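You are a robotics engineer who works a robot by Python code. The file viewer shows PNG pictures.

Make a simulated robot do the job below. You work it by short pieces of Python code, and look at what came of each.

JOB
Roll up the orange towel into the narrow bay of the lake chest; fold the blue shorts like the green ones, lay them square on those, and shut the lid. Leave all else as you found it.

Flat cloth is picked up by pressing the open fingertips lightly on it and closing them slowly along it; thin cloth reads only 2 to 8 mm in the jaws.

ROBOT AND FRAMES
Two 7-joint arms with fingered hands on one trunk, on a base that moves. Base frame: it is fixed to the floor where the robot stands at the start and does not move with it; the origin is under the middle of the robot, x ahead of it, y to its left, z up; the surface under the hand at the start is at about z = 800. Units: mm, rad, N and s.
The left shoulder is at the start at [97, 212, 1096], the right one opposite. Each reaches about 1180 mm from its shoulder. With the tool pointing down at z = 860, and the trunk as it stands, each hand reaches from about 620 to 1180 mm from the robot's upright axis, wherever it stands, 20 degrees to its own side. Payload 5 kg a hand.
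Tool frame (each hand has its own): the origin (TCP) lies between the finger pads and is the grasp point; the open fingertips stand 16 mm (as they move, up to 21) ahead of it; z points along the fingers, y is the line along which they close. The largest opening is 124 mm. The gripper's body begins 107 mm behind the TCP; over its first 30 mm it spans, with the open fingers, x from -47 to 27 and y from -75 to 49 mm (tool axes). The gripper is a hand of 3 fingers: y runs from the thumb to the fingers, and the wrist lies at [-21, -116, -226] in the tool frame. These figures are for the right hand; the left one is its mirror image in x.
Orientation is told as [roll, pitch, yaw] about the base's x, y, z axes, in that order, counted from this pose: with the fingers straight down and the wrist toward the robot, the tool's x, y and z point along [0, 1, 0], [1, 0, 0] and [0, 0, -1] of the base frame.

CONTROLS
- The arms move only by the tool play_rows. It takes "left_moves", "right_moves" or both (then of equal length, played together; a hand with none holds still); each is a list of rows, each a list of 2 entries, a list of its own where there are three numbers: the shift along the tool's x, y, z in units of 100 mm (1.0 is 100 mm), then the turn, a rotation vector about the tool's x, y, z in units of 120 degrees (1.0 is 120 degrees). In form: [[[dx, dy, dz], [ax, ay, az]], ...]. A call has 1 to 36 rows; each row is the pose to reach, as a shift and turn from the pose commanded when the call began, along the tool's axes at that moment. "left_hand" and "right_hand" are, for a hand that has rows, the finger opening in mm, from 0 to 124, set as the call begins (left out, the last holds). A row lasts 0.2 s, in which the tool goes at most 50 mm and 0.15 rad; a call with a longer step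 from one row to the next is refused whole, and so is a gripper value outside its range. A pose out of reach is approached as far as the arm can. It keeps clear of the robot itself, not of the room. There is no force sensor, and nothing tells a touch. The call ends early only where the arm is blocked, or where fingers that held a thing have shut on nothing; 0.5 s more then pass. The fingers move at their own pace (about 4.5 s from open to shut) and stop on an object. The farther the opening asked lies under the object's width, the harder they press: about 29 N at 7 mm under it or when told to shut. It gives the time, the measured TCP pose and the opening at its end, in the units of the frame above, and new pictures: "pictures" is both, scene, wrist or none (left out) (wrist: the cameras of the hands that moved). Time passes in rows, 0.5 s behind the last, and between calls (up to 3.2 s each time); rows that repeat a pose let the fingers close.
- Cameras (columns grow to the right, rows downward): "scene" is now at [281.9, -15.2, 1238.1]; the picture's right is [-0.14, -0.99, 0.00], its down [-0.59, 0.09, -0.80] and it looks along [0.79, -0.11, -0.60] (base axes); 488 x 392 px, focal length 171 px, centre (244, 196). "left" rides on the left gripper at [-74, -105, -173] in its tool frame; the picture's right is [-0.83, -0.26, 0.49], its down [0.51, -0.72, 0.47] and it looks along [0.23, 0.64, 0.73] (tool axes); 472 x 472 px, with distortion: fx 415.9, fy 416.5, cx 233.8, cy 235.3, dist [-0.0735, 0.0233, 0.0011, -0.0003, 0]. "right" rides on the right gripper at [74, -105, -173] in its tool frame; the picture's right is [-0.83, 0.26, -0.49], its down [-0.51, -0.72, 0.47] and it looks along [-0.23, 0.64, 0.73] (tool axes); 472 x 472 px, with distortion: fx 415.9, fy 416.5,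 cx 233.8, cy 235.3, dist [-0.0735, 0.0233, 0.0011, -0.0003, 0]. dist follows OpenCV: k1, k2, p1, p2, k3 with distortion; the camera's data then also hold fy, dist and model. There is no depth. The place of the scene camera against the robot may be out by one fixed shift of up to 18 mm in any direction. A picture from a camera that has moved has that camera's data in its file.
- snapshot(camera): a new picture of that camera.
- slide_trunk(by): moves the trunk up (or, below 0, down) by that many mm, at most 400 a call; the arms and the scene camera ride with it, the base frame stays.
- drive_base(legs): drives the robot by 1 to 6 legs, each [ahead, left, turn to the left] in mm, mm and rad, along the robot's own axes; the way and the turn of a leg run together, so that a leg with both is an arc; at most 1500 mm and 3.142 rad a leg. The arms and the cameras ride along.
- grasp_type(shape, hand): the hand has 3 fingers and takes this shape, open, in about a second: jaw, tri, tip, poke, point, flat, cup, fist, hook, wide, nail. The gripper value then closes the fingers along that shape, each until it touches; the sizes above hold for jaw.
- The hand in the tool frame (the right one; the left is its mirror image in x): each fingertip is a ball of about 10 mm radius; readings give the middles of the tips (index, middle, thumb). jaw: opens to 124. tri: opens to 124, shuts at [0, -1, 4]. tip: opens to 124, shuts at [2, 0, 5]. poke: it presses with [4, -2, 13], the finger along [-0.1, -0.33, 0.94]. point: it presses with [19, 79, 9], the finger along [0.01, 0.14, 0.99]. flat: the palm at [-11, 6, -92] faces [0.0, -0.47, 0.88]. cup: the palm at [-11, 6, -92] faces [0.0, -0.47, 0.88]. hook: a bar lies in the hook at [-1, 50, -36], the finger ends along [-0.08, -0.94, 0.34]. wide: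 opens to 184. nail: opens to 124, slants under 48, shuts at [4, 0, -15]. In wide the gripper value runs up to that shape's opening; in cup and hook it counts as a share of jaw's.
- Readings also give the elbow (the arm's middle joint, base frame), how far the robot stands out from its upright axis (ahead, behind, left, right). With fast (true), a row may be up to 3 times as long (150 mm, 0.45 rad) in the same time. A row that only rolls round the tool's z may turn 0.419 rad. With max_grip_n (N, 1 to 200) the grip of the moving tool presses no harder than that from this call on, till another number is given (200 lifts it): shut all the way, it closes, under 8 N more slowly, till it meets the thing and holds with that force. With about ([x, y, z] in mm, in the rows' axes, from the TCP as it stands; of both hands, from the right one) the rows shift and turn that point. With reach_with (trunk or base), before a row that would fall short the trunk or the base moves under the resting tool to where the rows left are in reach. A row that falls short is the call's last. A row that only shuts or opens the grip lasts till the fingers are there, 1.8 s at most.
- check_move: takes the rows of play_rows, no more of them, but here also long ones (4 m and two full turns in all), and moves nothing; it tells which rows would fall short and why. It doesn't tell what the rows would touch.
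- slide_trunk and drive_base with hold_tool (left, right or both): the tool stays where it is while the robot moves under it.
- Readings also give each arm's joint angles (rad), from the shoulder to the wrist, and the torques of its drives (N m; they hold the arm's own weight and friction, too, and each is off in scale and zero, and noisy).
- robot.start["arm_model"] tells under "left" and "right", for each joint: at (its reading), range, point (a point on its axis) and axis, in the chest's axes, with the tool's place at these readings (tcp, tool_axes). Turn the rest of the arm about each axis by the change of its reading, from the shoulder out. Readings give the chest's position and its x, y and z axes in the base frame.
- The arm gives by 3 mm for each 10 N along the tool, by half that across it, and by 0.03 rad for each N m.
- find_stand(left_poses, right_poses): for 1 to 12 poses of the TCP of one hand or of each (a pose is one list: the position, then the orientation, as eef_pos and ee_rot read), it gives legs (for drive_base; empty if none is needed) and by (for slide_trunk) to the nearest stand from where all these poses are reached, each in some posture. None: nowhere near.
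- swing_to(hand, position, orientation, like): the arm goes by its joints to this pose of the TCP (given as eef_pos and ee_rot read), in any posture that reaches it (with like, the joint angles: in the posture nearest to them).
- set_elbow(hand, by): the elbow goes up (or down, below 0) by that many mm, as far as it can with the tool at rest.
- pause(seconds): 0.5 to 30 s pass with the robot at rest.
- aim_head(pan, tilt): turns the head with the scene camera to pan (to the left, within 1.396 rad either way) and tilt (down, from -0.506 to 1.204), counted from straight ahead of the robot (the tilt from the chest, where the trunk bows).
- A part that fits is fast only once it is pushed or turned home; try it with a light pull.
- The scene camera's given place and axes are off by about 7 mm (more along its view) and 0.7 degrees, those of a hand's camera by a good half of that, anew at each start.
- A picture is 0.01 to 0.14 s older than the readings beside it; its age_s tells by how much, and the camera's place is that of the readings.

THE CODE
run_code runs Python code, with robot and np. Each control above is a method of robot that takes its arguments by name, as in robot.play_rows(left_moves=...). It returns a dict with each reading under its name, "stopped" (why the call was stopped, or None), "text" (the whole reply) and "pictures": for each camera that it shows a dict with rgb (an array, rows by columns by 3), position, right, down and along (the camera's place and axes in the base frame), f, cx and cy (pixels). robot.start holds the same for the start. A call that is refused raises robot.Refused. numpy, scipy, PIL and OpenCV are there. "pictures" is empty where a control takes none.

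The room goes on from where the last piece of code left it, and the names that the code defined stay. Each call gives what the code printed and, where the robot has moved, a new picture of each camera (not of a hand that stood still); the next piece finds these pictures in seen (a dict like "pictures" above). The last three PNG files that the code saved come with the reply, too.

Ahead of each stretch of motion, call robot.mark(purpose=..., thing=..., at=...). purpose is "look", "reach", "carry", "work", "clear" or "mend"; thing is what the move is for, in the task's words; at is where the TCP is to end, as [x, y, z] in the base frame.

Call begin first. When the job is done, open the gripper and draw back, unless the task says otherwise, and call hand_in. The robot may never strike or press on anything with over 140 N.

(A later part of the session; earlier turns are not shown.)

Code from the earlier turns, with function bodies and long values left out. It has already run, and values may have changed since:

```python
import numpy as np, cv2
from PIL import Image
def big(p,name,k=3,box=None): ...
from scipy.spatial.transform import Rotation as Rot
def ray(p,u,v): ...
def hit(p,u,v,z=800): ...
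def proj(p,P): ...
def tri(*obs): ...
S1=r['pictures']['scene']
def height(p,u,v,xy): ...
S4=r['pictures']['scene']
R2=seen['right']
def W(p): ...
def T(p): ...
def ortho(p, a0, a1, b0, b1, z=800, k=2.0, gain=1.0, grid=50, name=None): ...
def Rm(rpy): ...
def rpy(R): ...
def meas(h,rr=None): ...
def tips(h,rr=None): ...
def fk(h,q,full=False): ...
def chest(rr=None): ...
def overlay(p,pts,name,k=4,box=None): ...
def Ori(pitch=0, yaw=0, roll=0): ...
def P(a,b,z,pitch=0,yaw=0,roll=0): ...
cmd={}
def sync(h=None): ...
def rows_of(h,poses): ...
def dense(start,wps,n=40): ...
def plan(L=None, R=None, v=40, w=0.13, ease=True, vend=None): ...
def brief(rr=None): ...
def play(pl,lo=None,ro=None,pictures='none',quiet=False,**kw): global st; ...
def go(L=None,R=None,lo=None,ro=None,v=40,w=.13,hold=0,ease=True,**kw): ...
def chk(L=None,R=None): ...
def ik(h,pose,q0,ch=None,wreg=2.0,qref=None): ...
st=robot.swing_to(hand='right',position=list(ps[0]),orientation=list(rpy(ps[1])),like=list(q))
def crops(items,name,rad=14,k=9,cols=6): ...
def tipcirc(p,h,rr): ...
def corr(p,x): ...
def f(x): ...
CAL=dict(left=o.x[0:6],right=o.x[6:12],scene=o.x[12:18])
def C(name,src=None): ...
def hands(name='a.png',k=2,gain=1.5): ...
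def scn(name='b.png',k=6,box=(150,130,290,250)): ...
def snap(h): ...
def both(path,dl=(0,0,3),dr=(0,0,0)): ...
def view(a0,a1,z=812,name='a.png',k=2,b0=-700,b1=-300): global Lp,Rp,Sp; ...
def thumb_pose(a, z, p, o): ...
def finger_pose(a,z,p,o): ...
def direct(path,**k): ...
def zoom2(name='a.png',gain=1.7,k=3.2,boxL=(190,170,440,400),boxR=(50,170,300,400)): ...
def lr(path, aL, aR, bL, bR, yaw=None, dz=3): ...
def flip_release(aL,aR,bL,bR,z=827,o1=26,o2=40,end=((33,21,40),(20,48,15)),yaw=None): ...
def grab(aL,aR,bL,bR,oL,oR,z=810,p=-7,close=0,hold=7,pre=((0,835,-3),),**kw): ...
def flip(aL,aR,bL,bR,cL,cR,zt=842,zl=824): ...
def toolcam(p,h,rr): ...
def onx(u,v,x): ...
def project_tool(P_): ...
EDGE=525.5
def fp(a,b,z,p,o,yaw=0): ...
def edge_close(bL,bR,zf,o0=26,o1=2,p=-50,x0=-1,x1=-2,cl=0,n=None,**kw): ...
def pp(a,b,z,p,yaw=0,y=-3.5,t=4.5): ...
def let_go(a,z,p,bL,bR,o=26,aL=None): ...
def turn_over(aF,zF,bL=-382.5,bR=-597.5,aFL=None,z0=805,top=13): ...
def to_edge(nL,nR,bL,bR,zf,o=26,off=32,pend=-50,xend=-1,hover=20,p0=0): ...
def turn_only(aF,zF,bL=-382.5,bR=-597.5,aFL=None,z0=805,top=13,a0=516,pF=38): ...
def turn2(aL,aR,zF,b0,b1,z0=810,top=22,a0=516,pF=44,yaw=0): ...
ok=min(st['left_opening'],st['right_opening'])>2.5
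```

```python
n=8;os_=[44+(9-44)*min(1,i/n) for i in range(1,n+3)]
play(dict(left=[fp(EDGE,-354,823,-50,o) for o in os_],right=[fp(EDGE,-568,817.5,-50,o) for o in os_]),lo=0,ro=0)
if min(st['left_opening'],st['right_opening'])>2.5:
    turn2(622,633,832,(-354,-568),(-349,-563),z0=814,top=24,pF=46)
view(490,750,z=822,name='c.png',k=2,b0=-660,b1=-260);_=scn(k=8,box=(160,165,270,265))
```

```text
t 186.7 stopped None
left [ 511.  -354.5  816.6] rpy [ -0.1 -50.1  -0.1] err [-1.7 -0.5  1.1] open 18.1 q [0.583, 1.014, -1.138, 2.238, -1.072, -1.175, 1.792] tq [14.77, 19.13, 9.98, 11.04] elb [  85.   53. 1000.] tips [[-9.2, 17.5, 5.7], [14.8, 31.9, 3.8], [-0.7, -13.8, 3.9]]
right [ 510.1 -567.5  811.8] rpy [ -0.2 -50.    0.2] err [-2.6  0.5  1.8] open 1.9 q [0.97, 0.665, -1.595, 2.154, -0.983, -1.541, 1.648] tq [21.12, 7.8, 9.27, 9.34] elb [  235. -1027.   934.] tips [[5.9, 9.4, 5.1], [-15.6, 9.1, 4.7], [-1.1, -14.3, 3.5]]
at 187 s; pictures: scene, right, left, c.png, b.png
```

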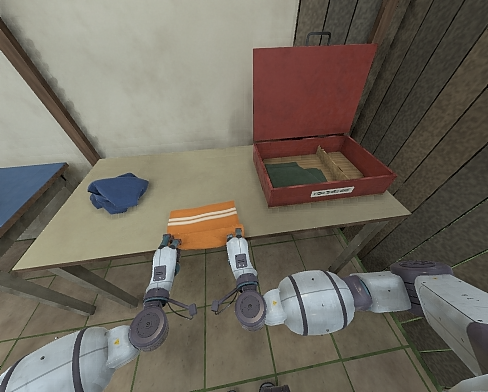

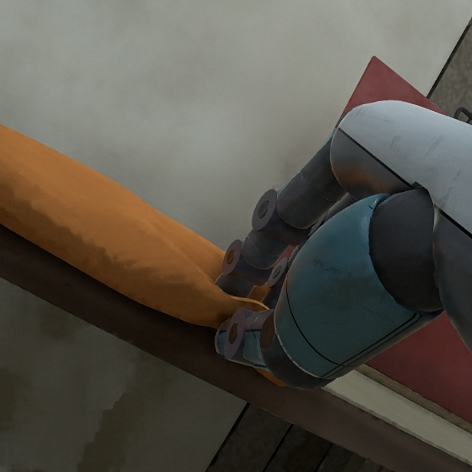

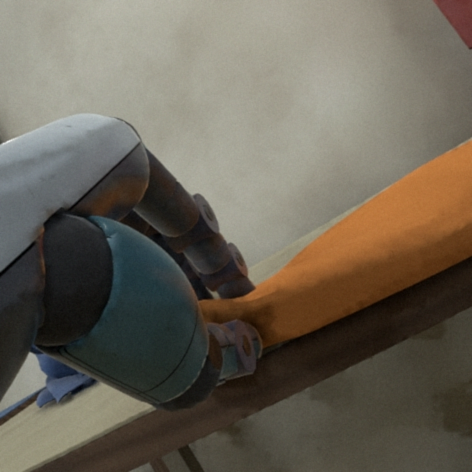

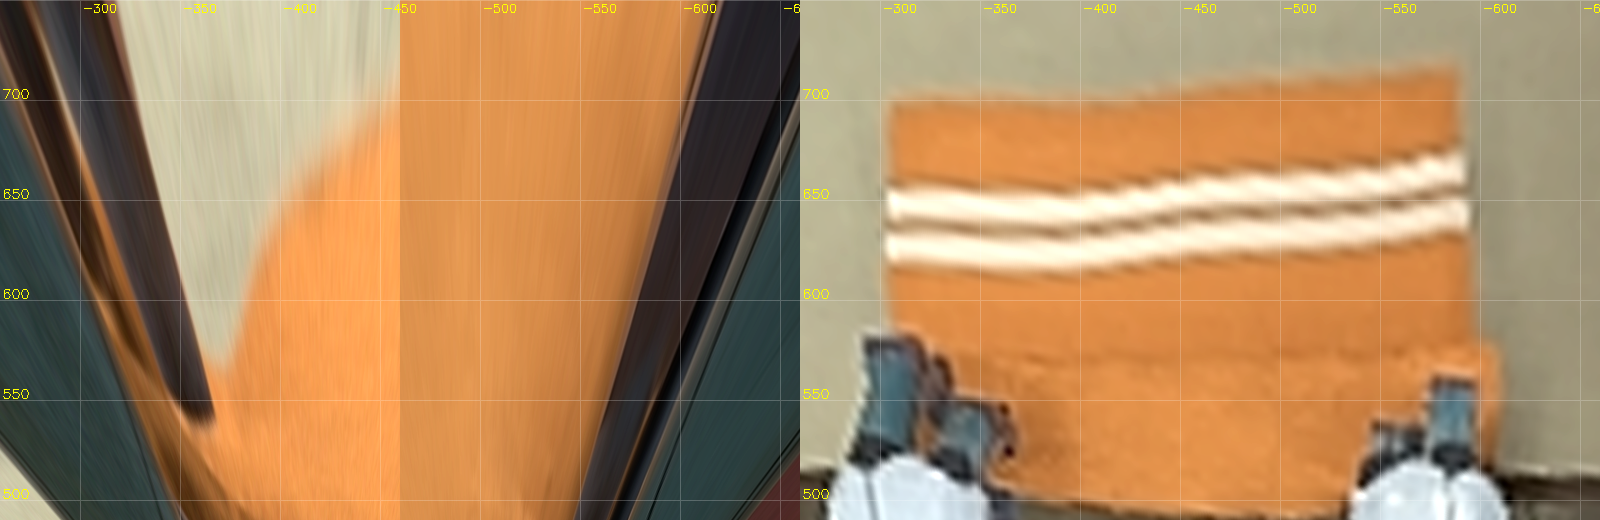

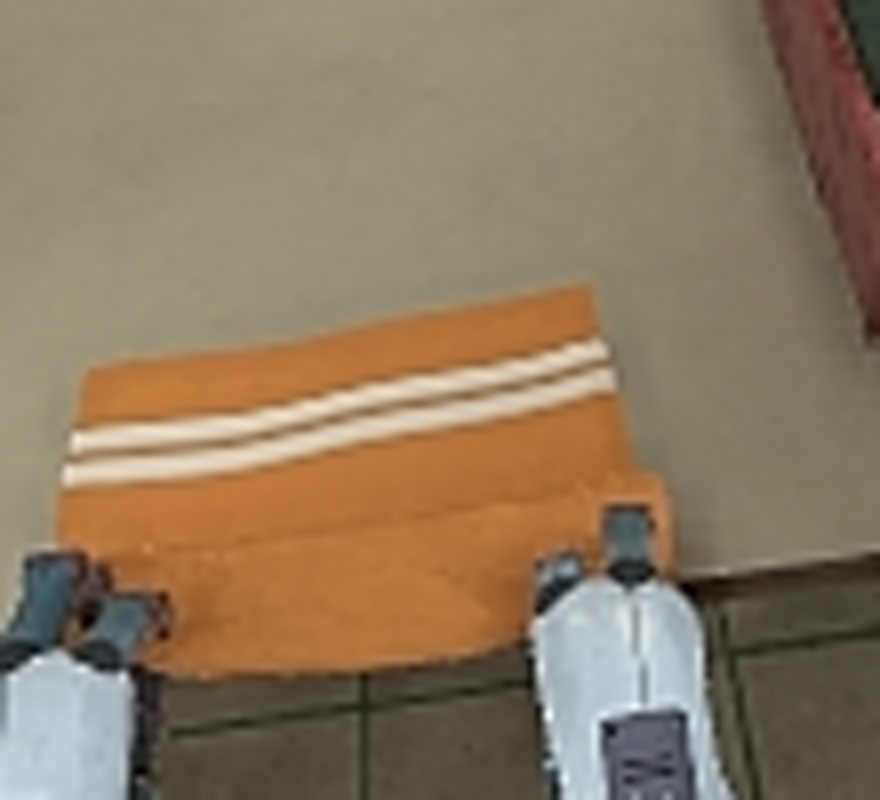

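```python
turn2(617,632,833,(-354,-568),(-349,-563),z0=814,top=24,pF=46)
view(490,750,z=822,name='a.png',k=2,b0=-660,b1=-260)
let_go(634,833,46,-348,-562,aL=619,o=36)
view(490,800,z=824,name='c.png',k=2,b0=-660,b1=-260);_=scn(k=8,box=(160,165,270,265))
```

```text
t 191.3 stopped None
left [ 623.4 -348.8  836.1] rpy [ 0.1 45.6  0.2] err [ 0.7  0.2 -0.5] open 6.8 q [1.347, 0.675, -1.021, 1.557, 1.18, -1.775, 0.737] tq [38.63, 7.94, 16.45, 6.16] elb [ 350.  -60. 1053.] tips [[-12.3, 12.7, 6.5], [15.8, 17.8, 1.8], [0.0, -9.2, 2.9]]
right [ 637.8 -562.6  832.2] rpy [-0.3 46.1 -0.2] err [ 0.2  0.4 -1.4] open 0.0 q [1.398, 0.37, -1.08, 1.424, 1.112, -1.808, 0.902] tq [45.5, 0.88, 15.25, 6.89] elb [ 416. -903. 1032.] tips [[10.0, 2.2, 3.9], [-16.2, 1.7, 3.6], [0.2, -19.1, 5.7]]
t 194.8 stopped None
left [ 646.  -347.8  879.4] rpy [ 0.1 15.8 -0.1] err [0.4 0.2 0. ] open 37.5 q [1.292, 0.834, -0.988, 1.915, 0.864, -1.51, 0.89] tq [35.17, 9.64, 17.7, 6.12] elb [ 300.   -2. 1068.] tips [[-8.8, 28.3, 4.9], [15.0, 27.9, 5.2], [-0.3, -29.0, 3.4]]
right [ 659.1 -561.4  875.4] rpy [-0.1 16.   0.2] err [-1.5  0.6 -1. ] open 35.1 q [1.389, 0.501, -1.121, 1.801, 0.754, -1.63, 1.073] tq [41.3, 2.56, 16.96, 5.61] elb [ 395. -961. 1041.] tips [[9.8, 28.8, 4.9], [-15.1, 27.7, 5.6], [-1.0, -29.0, 3.5]]
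at 195 s; pictures: scene, right, left, a.png, c.png, b.png
```

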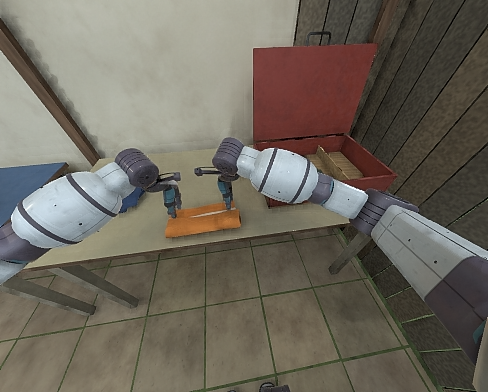

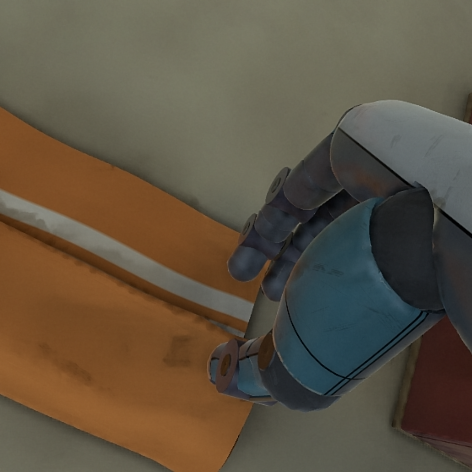

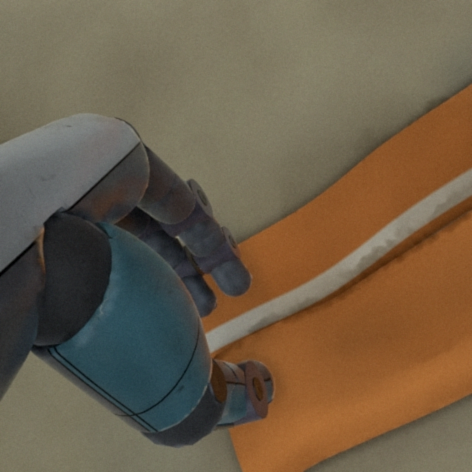

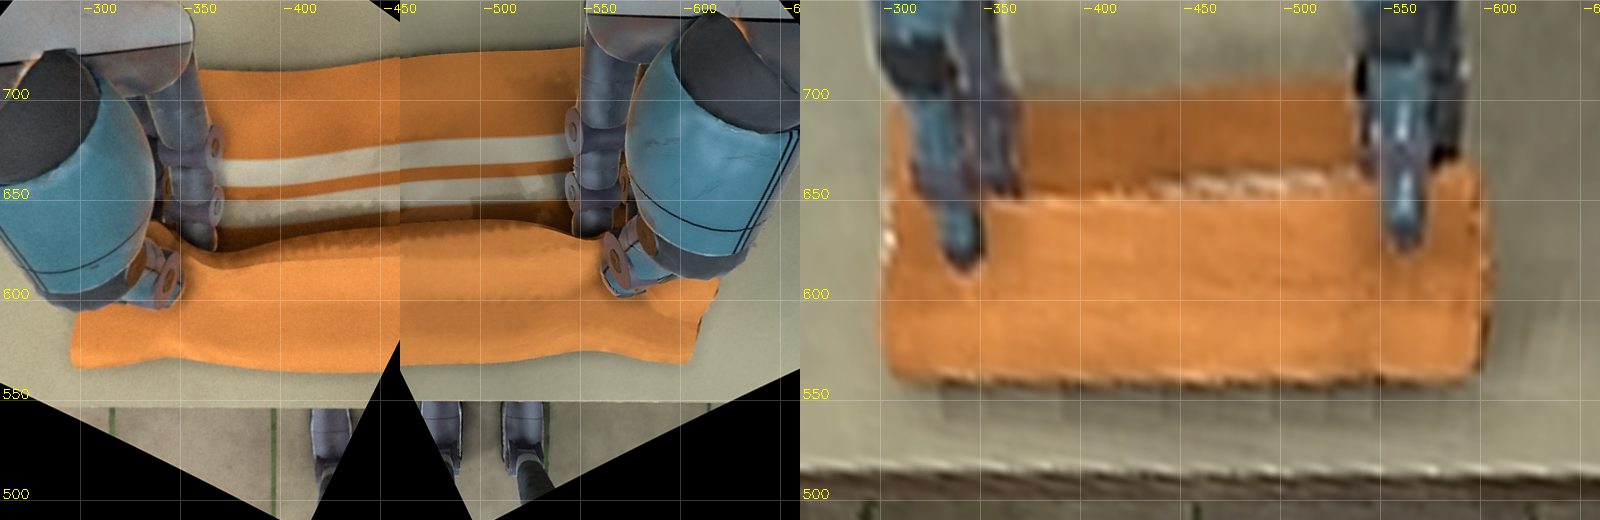

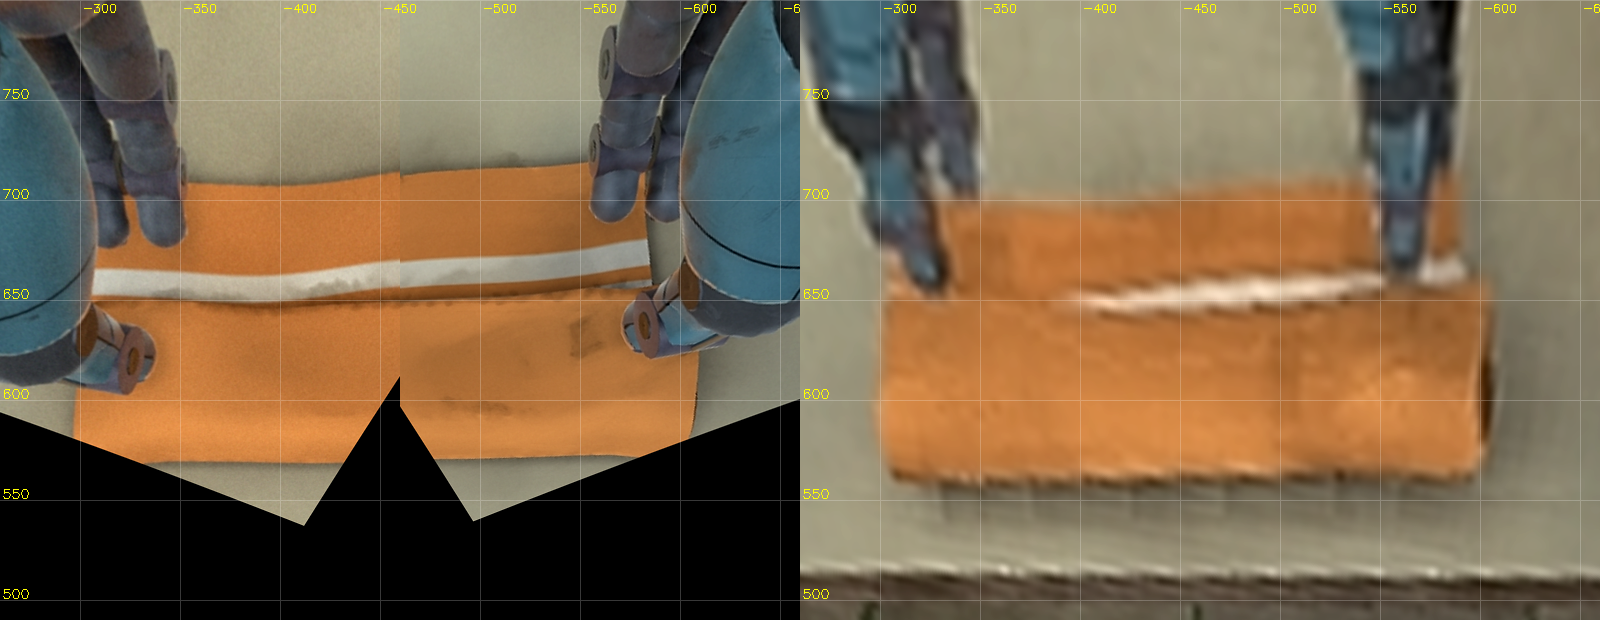

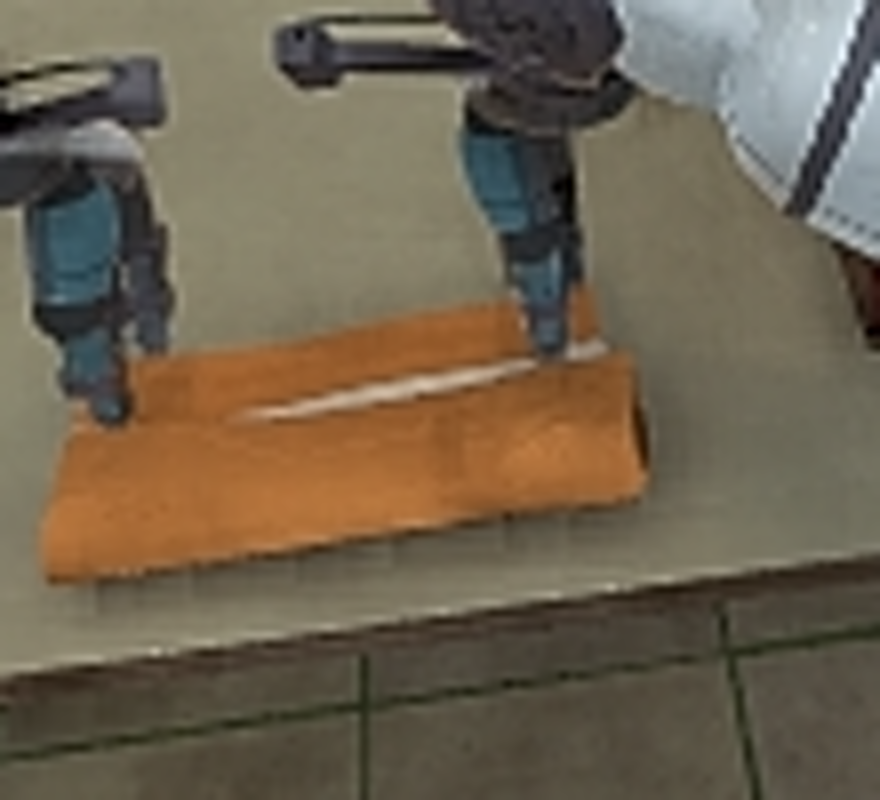

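```python
def to_edge2(nL,nR,bL,bR,zL,zR,o,off,hover=32,xend=.5,pend=-50):
    robot.mark(purpose='work',thing='orange towel',at=list(fp(EDGE+xend,bR,zR,pend,o)[0]))
    def pth(n,b,z):
        a0=n+off; a1=EDGE+xend
        return [fp(a0,b,z+hover,1,o),fp(a0,b,z+6,0,o),fp(a0,b,z,0,o)]+[fp(a0+(a1-a0)*f,b,z,pend*g,o) for f,g in ((.25,.04),(.5,.28),(.75,.62),(1,1))]
    go(pth(nL,bL,zL),pth(nR,bR,zR),lo=o,ro=o,v=[25,14,7,14,14,14,14],w=.125)
to_edge2(569,572,-347,-561,822.5,817.8,46,49)
view(470,750,z=815,name='c.png',k=2,b0=-660,b1=-260);zoom2(gain=1.6,boxL=(170,200,420,430),boxR=(60,200,310,430))
```

```text
t 198.4 stopped None
left [ 501.  -348.1  804. ] rpy [  0.  -50.6  -0.2] err [-0.3 -1.1  3.2] open 46.2 q [0.545, 1.019, -1.131, 2.218, -1.124, -1.169, 1.831] tq [10.15, 19.52, 6.93, 9.72] elb [  75.   54. 1000.] tips [[-8.8, 32.1, 4.4], [15.0, 32.2, 3.7], [0.1, -33.3, 2.8]]
right [ 499.1 -559.6  798. ] rpy [  0.1 -50.3   0.5] err [-2.2  1.4  1.9] open 45.1 q [0.981, 0.646, -1.648, 2.129, -1.007, -1.567, 1.679] tq [18.86, 6.93, 8.18, 8.98] elb [  239. -1019.   931.] tips [[8.4, 32.2, 4.7], [-16.1, 33.5, 4.2], [-0.3, -34.6, 4.3]]
at 198 s; pictures: scene, right, left, c.png, a.png
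```

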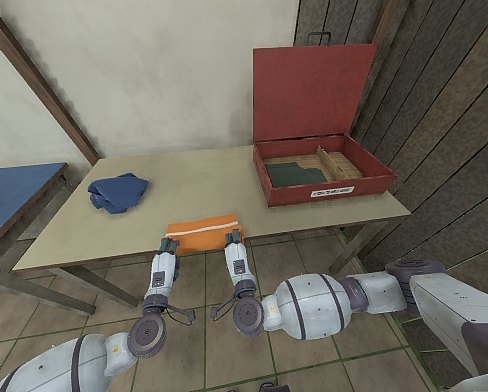

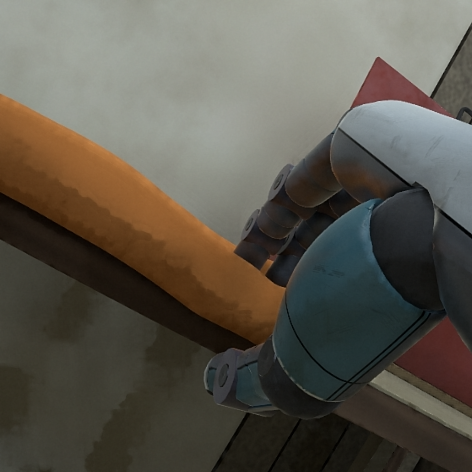

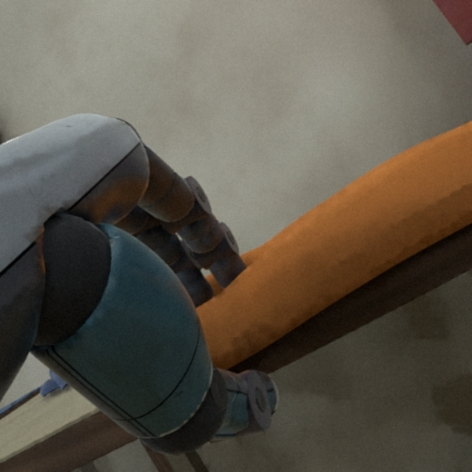

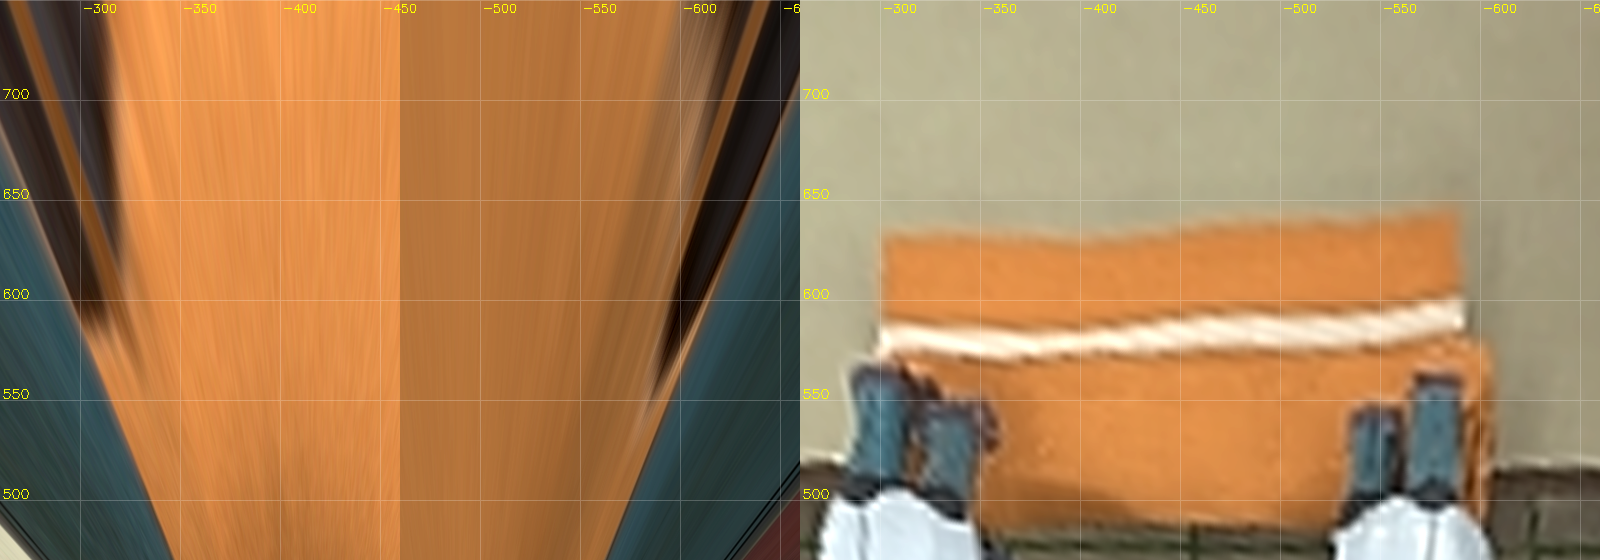

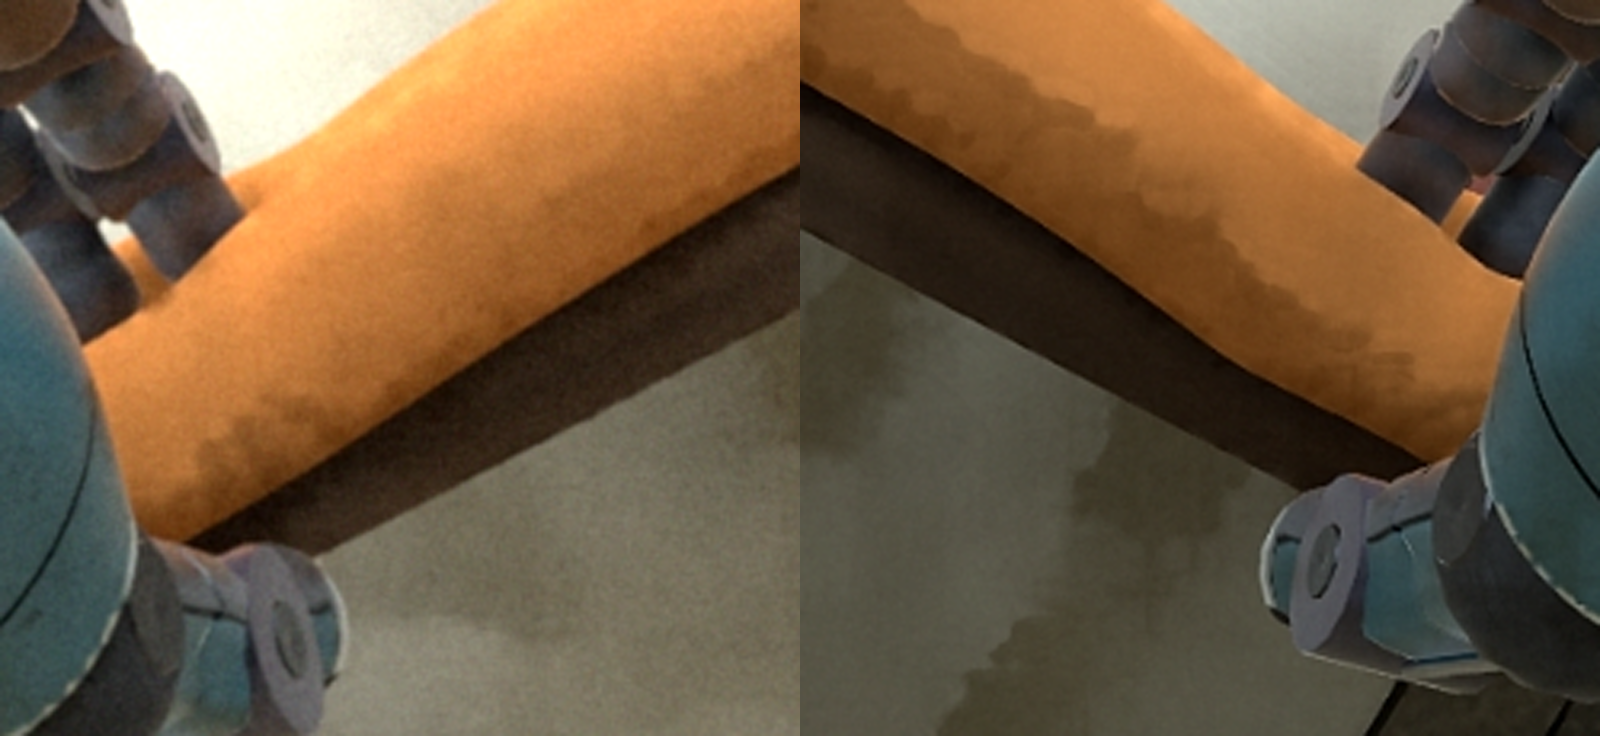

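```python
n=8;os_=[46+(10-46)*min(1,i/n) for i in range(1,n+3)]
play(dict(left=[fp(EDGE,-347,826.5,-50,o) for o in os_],right=[fp(EDGE,-561,820,-50,o) for o in os_]),lo=0,ro=0)
held=all(st[h+'_fingertips'][0][1]-st[h+'_fingertips'][2][1]>19 for h in ('left','right'))
if held:
    turn2(624,632,834,(-347,-561),(-343,-557),z0=816,top=24,pF=46)
view(490,750,z=822,name='c.png',k=2,b0=-660,b1=-260);_=scn(k=8,box=(150,185,260,265))
```

```text
t 200.9 stopped None
left [ 511.8 -347.1  819.2] rpy [  0.1 -50.2  -0.2] err [-0.6 -0.1  0.6] open 22.7 q [0.562, 1.025, -1.11, 2.243, -1.072, -1.162, 1.794] tq [14.18, 19.48, 9.88, 11.87] elb [  80.   56. 1004.] tips [[-8.8, 32.1, 4.4], [15.9, 24.3, 5.6], [-1.2, -16.3, 4.4]]
right [ 509.7 -559.9  813. ] rpy [  0.1 -50.    0.5] err [-2.6  1.1  0.9] open 15.9 q [0.995, 0.651, -1.621, 2.15, -0.972, -1.557, 1.653] tq [22.02, 6.87, 9.7, 9.2] elb [  244. -1021.   935.] tips [[9.2, 19.5, 5.7], [-16.1, 19.2, 5.2], [-1.2, -12.5, 2.1]]
t 204.2 stopped None
left [ 630.3 -343.3  838.8] rpy [ 0.  45.8 -0.2] err [ 0.6 -0.3  1.2] open 12.2 q [1.361, 0.674, -1.025, 1.534, 1.187, -1.775, 0.714] tq [39.02, 7.91, 15.92, 6.03] elb [ 354.  -61. 1056.] tips [[-8.9, 20.5, 3.5], [16.3, 16.6, 4.6], [-3.2, -9.2, 3.6]]
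right [ 636.3 -556.3  833.4] rpy [-0.3 46.4  0.1] err [-1.4  0.7 -1.2] open 10.5 q [1.41, 0.363, -1.094, 1.422, 1.124, -1.806, 0.908] tq [46.29, 0.78, 16.0, 6.98] elb [ 420. -899. 1035.] tips [[8.9, 14.0, 4.1], [-16.8, 14.3, 2.3], [-1.5, -15.7, 4.9]]
at 204 s; pictures: scene, right, left, c.png, b.png
```

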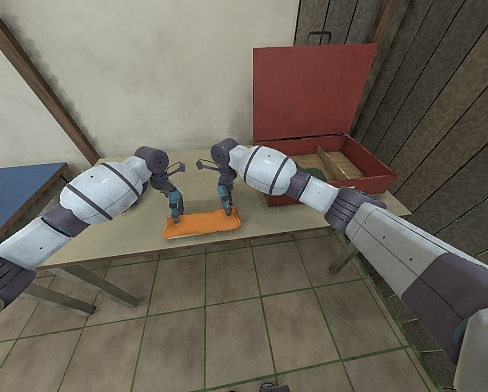

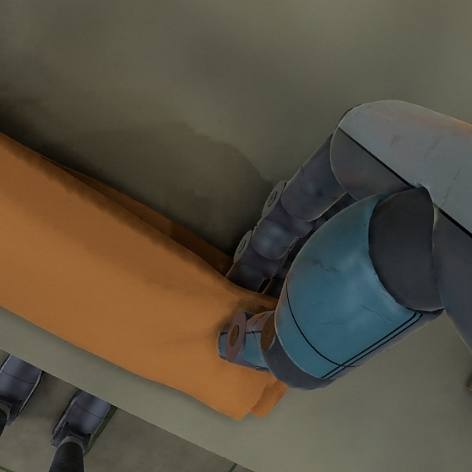

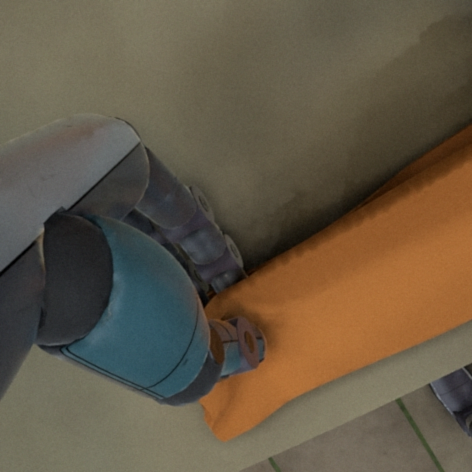

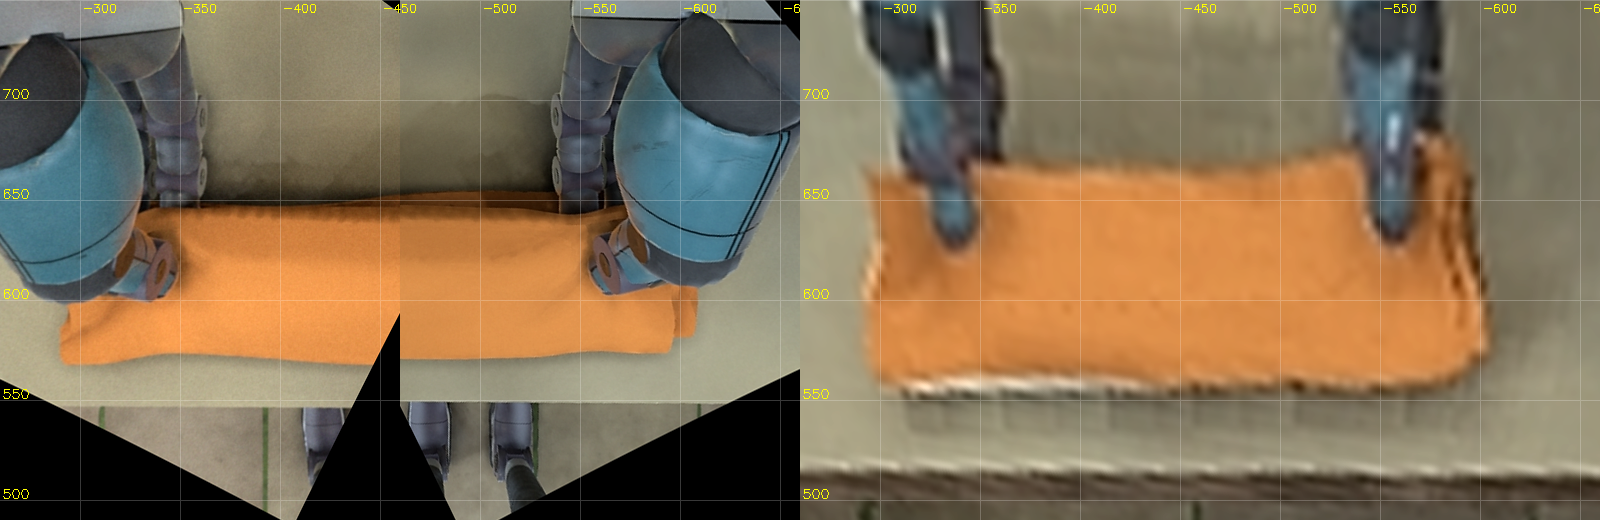

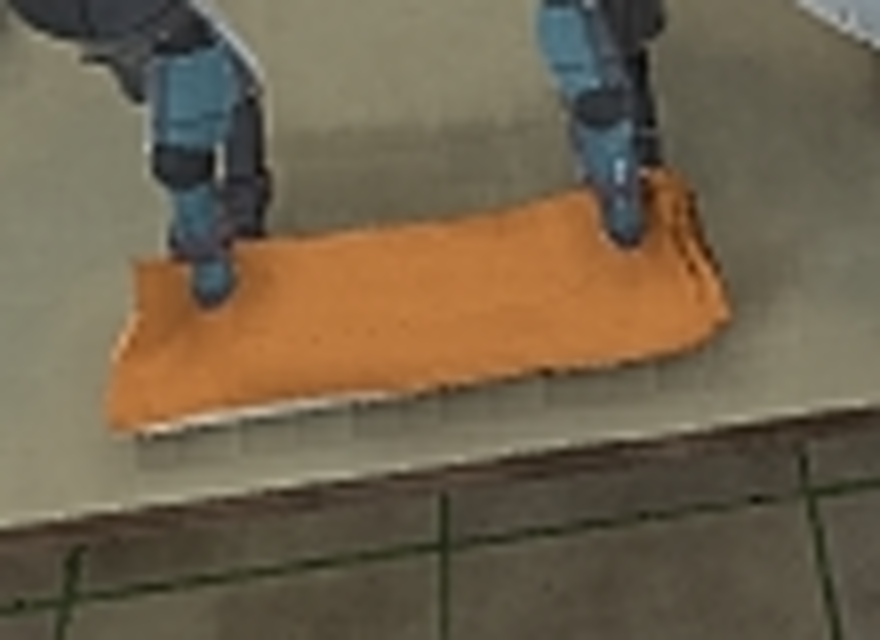

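```python
pr=[(3,1,0),(5,3,-1),(7,6,-2),(10,9,-4),(15,13,-7),(22,19,-12),(29,28,-18),(32,38,-24)]
robot.mark(purpose='clear',thing='orange towel',at=list(W([660,-556,880])))
play(dict(left=[pp(626+x,-343,838+dz,46+dp) for x,dz,dp in pr],right=[pp(634+x,-557,835+dz,46+dp) for x,dz,dp in pr]),lo=38,ro=38,quiet=True)
robot.mark(purpose='reach',thing='orange towel',at=list(W([618,-446,880])))
go([P(660,-300,930,12),P(660,-190,1020,0),P(650,-130,1090,0)],[P(650,-550,900,12),P(630,-500,900,2),P(618,-446,885,0)],lo=60,ro=104,v=32,hold=1)
Rp=snap('right');Sp=snap('scene')
a=ortho(Rp,500,750,-660,-240,z=820,k=2,gain=1.4);c=ortho(Sp,500,750,-660,-240,z=820,k=2,gain=1.2)
Image.fromarray(np.hstack([a,c])).save('c.png')
ortho(Sp,600,1150,-1450,-700,z=810,k=2,gain=1.5,name='a.png')
```

```text
t 209.2 stopped None
left [ 650.3 -129.3 1090.3] rpy [-0.2 -0.1 -0.3] err [0.3 0.7 0.3] open 58.1 q [1.353, 1.283, -0.733, 1.997, 1.131, -1.307, 0.627] tq [26.76, 17.79, 18.87, 1.02] elb [ 169.  116. 1200.] tips [[-7.5, 40.1, 4.8], [15.5, 40.5, 5.4], [-0.3, -41.6, 3.4]]
right [ 616.5 -444.7  883.5] rpy [0.  0.  0.2] err [-1.5  1.3 -1.5] open 103.7 q [1.379, 0.349, -1.267, 1.934, 0.407, -1.686, 1.309] tq [39.62, -1.72, 16.76, 6.88] elb [ 410. -890. 1018.] tips [[9.0, 61.4, 5.5], [-15.7, 61.0, 4.6], [-0.1, -62.8, 3.9]]
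at 209 s; pictures: scene, right, left, c.png, a.png
```

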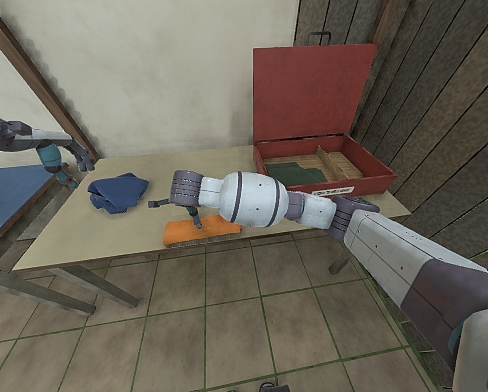

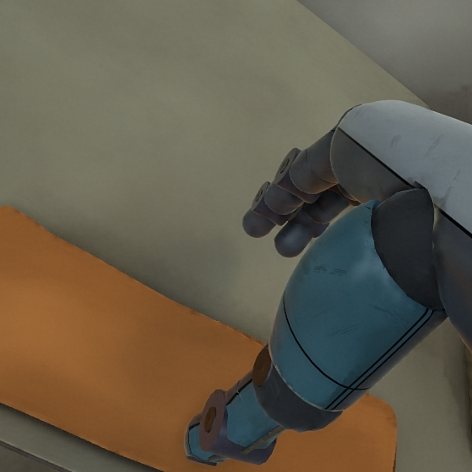

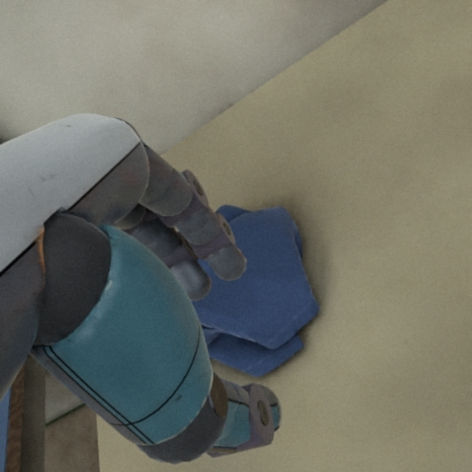

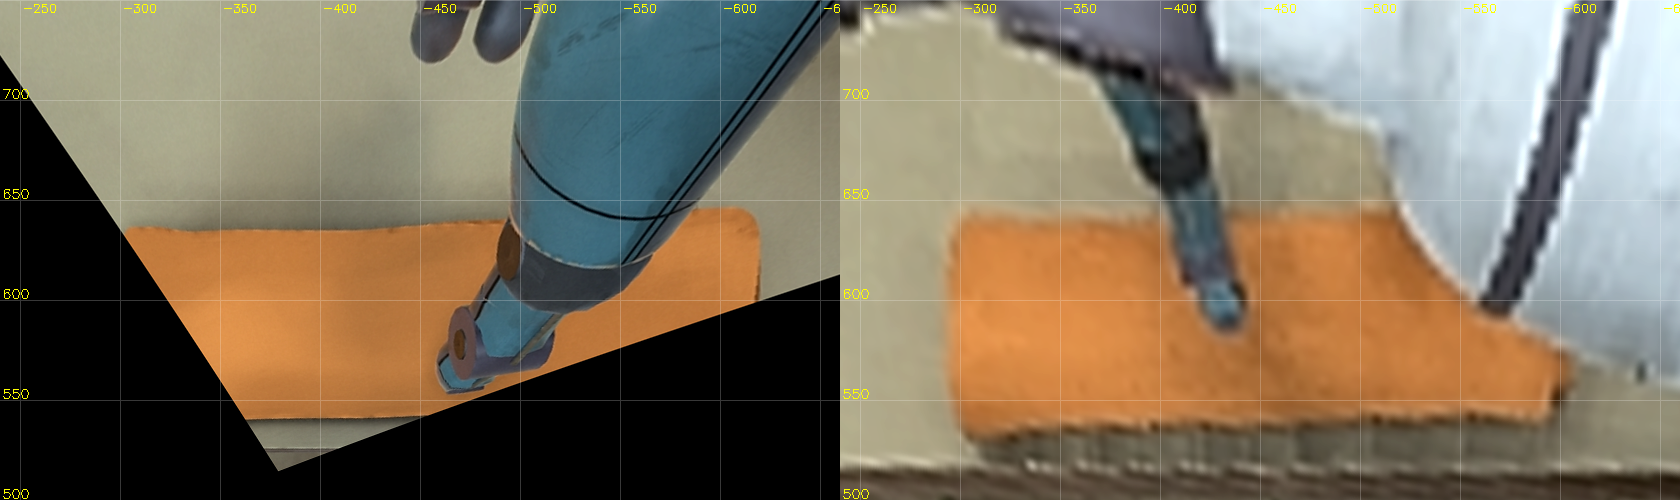

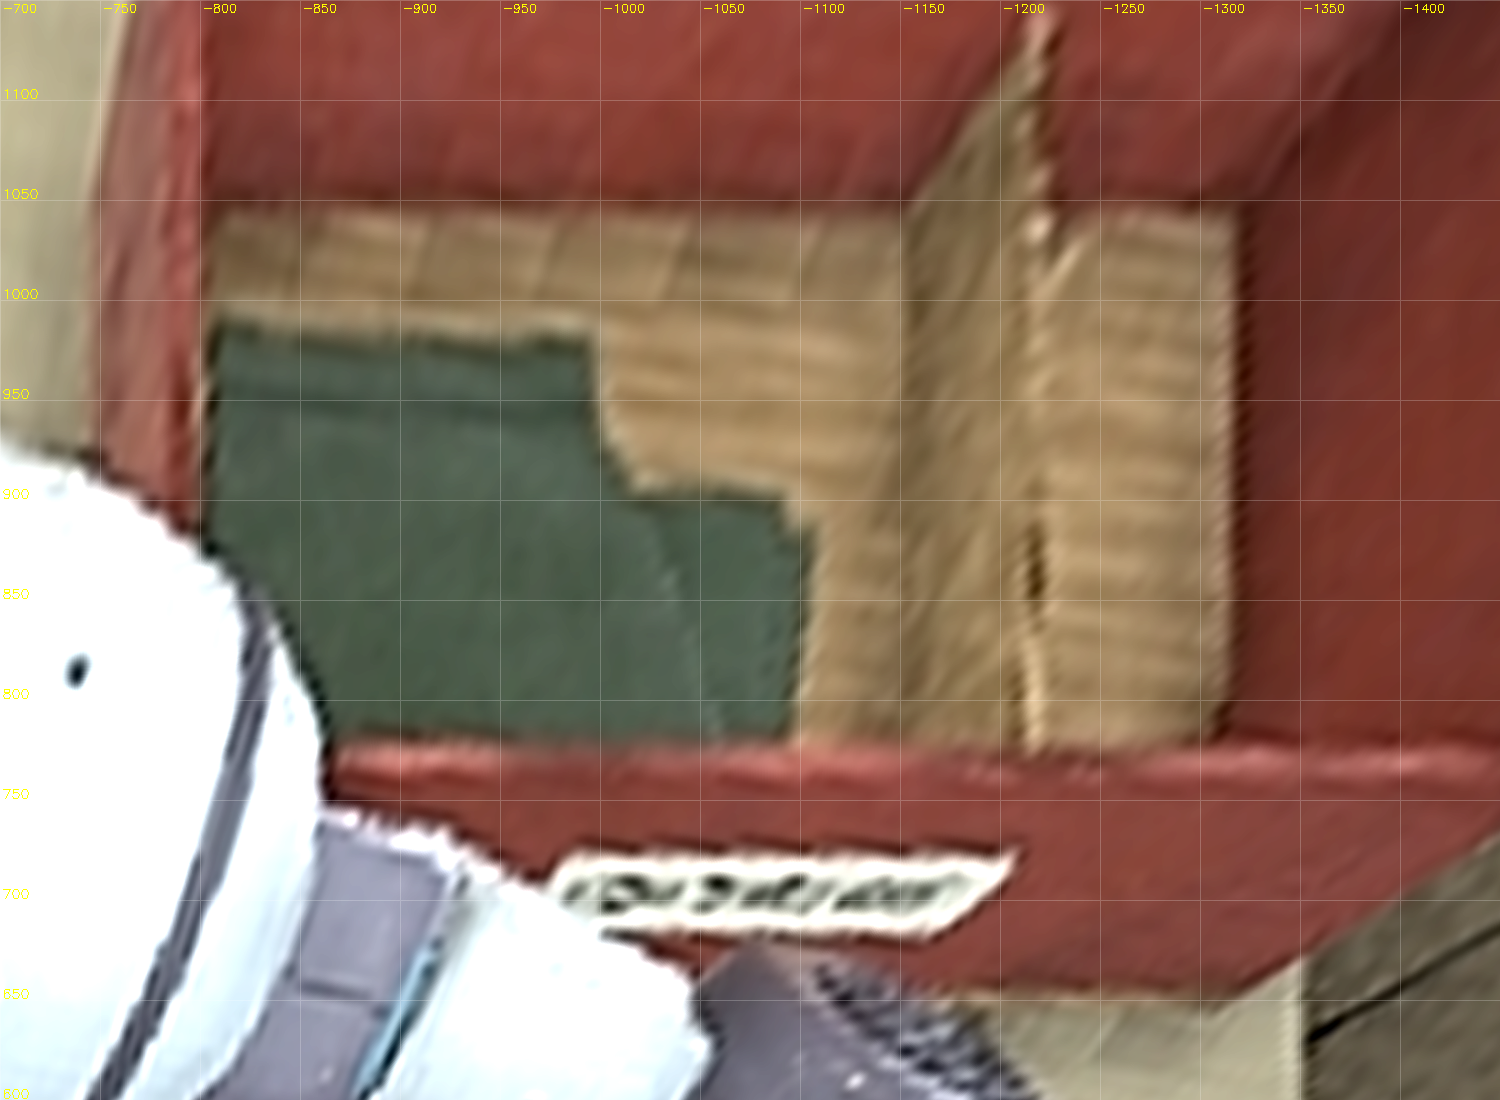

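```python
S4c=corr(S4,CAL['scene']);S1c=corr(S1,CAL['scene']);R2c=corr(R2,CAL['right'])
for uv in [(1075,765),(1180,935),(1330,1165)]: print('fence',T(hit(S4c,uv[0]/3-.33,uv[1]/3-.33,z=0)))
for uv in [(900,650),(1135,775)]: print('fence1',T(hit(S1c,uv[0]/3-.33,uv[1]/3-.33,z=0)))
for n,uv in dict(legR=(997,822),legL=(405,918)).items(): print(n,T(hit(S4c,uv[0]/3-.33,uv[1]/3-.33,z=0)))
for n,uv in dict(fl=(818,566),fr=(1192,526),bl=(762,432),br=(1040,405)).items(): print('rim',n,T(hit(S4c,uv[0]/3-.33,uv[1]/3-.33,z=910)))
print('lid TL',T(tri((S4c,760/3-.33,144/3-.33),(S1c,668/3-.33,220/3-.33),(corr(seen['right'],CAL['right']),0,0))[0]) if False else '')
print(T(tri((S4c,760/3-.33,144/3-.33),(S1c,668/3-.33,220/3-.33))[0]))
print('divider top',T(height(S4c,958/3-.33,438/3-.33,W([1045,-1156,0]))))
print(T(hit(R2c,95,372,z=815)))
```

```text
fence [  672.89 -1606.53     0.  ]
fence [  262.2 -1592.3     0. ]
fence [  -93.48 -1594.11     0.  ]
fence1 [  915.06 -1597.14     0.  ]
fence1 [  139.3  -1544.83     0.  ]
legR [  562.2  -1308.96     0.  ]
legL [581.36 181.6    0.  ]
rim fl [ 672.8  -754.82  910.  ]
rim fr [  662.65 -1333.92   910.  ]
rim bl [1057.18 -750.69  910.  ]
rim br [ 1063.17 -1332.41   910.  ]
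lid TL 
[1106.12 -746.33 1326.3 ]
divider top [ 1042.94 -1159.01   864.14]
[ 672.83 -948.89  815.  ]
at 209 s; pictures: none, as the robot has not moved
```

```python
def chest_at(da,db,dyaw=0):
    cp,cR=chest(); o=np.array(list(st['robot x, y, heading'][:2])+[0]); Rz=Rot.from_euler('z',dyaw).as_matrix()
    return o+Rz@(cp-o)+W([da,db,0]),Rz@cR
q=np.array(st['right_joint angles'])
for ps in [P(650,-753,1020,0,-15),P(760,-1000,1020,0,-55),P(863,-1238,1010,0,-90),P(863,-1238,835,0,-90)]:
    q,e,pts=ik('right',ps,q,ch=chest_at(60,-300)); print(q,round(e,1),T(pts[3]),T(pts[6]))
robot.mark(purpose='reach',thing='orange towel',at=list(W([590,-452,815])))
go(R=[P(592,-452,868,0,1.5),P(590,-452,830,0,1.5),P(590,-452,814,0,1.5)],ro=116,v=[20,18,10])
robot.mark(purpose='carry',thing='orange towel',at=list(W([863,-1238,835])))
go(R=[cmd['right']],ro=14,hold=14)
Rp=snap('right');Sp=snap('scene')
a=ortho(Rp,500,750,-660,-240,z=820,k=2,gain=1.4);c=ortho(Sp,500,750,-660,-240,z=820,k=2,gain=1.2)
Image.fromarray(np.hstack([a,c])).save('c.png')
```

```text
[ 1.67  0.31 -1.32  2.03  0.69 -1.99  1.68] 0.0 [  531.86 -1173.13  1136.87] [ 564.6  -752.19 1201.52]
[ 1.83  0.64 -1.42  1.86  0.88 -1.99  2.02] 0.0 [  486.91 -1316.61  1212.77] [ 695.09 -944.48 1201.52]
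[ 1.83  0.73 -1.39  1.37  0.88 -1.97  2.07] 0.0 [  463.13 -1351.87  1220.24] [  841.64 -1155.28  1191.51]
[ 1.65  0.68 -1.45  1.25  0.81 -1.76  2.15] 0.0 [  460.33 -1331.24  1145.13] [  841.66 -1155.28  1016.53]
t 211.7 stopped None
left [ 650.1 -129.2 1090. ] rpy [-0.2  0.  -0.2] err [0.1 0.8 0. ] open 58.1 q [1.353, 1.283, -0.733, 1.997, 1.131, -1.309, 0.627] tq [26.82, 17.62, 18.83, 0.69] elb [ 168.  116. 1201.] tips [[-7.5, 40.1, 4.8], [15.5, 40.5, 5.4], [-0.3, -41.6, 3.4]]
right [ 588.8 -452.3  812.6] rpy [0.1 0.1 1.4] err [-1.2 -0.3 -1.4] open 114.8 q [1.3, 0.387, -1.344, 1.941, 0.321, -1.597, 1.344] tq [36.15, -1.7, 15.72, 7.8] elb [ 383. -908.  990.] tips [[9.1, 67.3, 5.5], [-15.8, 67.4, 5.7], [-0.2, -68.9, 2.8]]
t 216.7 stopped None
left [ 649.8 -129.2 1090.2] rpy [-0.2  0.  -0.2] err [-0.2  0.8  0.2] open 58.1 q [1.353, 1.283, -0.733, 1.997, 1.131, -1.309, 0.627] tq [26.68, 17.47, 18.81, 0.87] elb [ 168.  116. 1201.] tips [[-7.5, 40.1, 4.8], [15.5, 40.5, 5.4], [-0.3, -41.6, 3.4]]
right [ 589.  -451.9  814.5] rpy [0.1 0.1 1.4] err [-1.   0.1  0.5] open 14.0 q [1.302, 0.387, -1.342, 1.943, 0.323, -1.599, 1.344] tq [33.86, -0.72, 13.03, 6.32] elb [ 384. -908.  990.] tips [[8.3, 13.5, 6.4], [-16.7, 14.8, 5.9], [1.0, -24.8, 3.9]]
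at 217 s; pictures: scene, right, c.png
```

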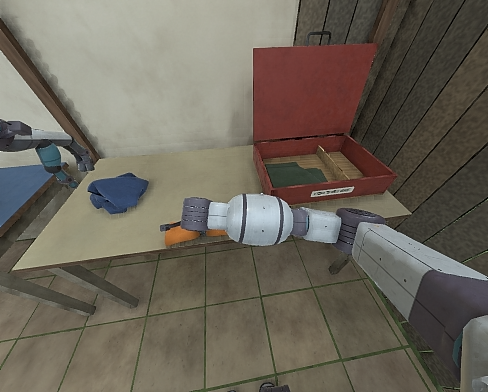

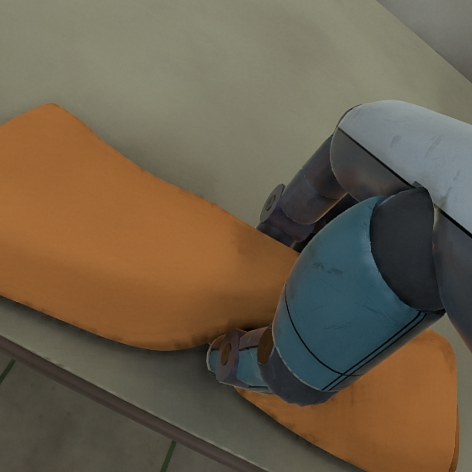

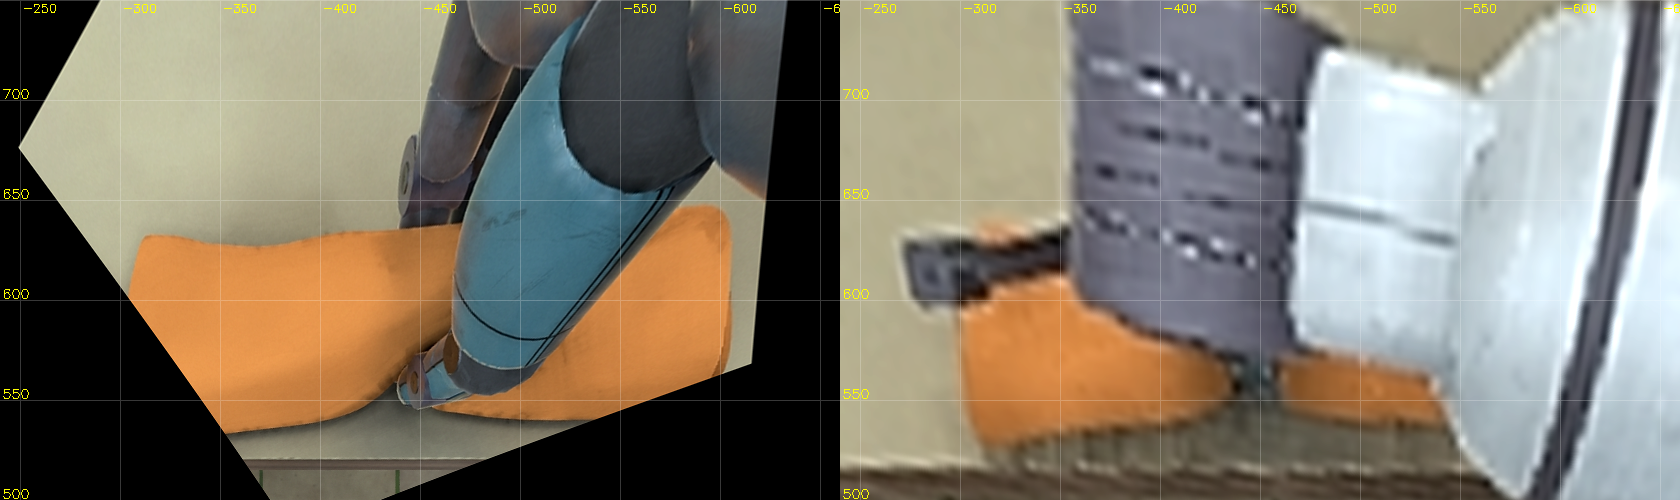

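```python
go(R=[P(590,-452,840,0,1.5),P(595,-465,930,-4,-3),P(610,-500,1010,-10,-12)],ro=4,v=[10,28,35])
_=scn(k=6,box=(140,150,290,270))
```

```text
t 219.2 stopped None
left [ 650.4 -129.2 1089.8] rpy [-0.2  0.  -0.2] err [ 0.4  0.8 -0.2] open 58.1 q [1.353, 1.283, -0.733, 1.997, 1.131, -1.309, 0.627] tq [27.35, 16.69, 18.91, 0.78] elb [ 169.  116. 1200.] tips [[-7.5, 40.1, 4.8], [15.5, 40.5, 5.4], [-0.3, -41.6, 3.4]]
right [ 610.  -499.6 1009.2] rpy [ -0.1  -9.6 -11.6] err [ 0.   0.4 -0.8] open 7.0 q [1.48, 0.38, -1.197, 2.124, 0.349, -1.984, 1.435] tq [40.28, -1.75, 15.8, 4.12] elb [ 431. -906. 1062.] tips [[7.1, 11.7, 5.9], [-16.0, 13.6, 5.8], [-1.7, -21.4, 4.2]]
at 219 s; pictures: scene, right, b.png
```

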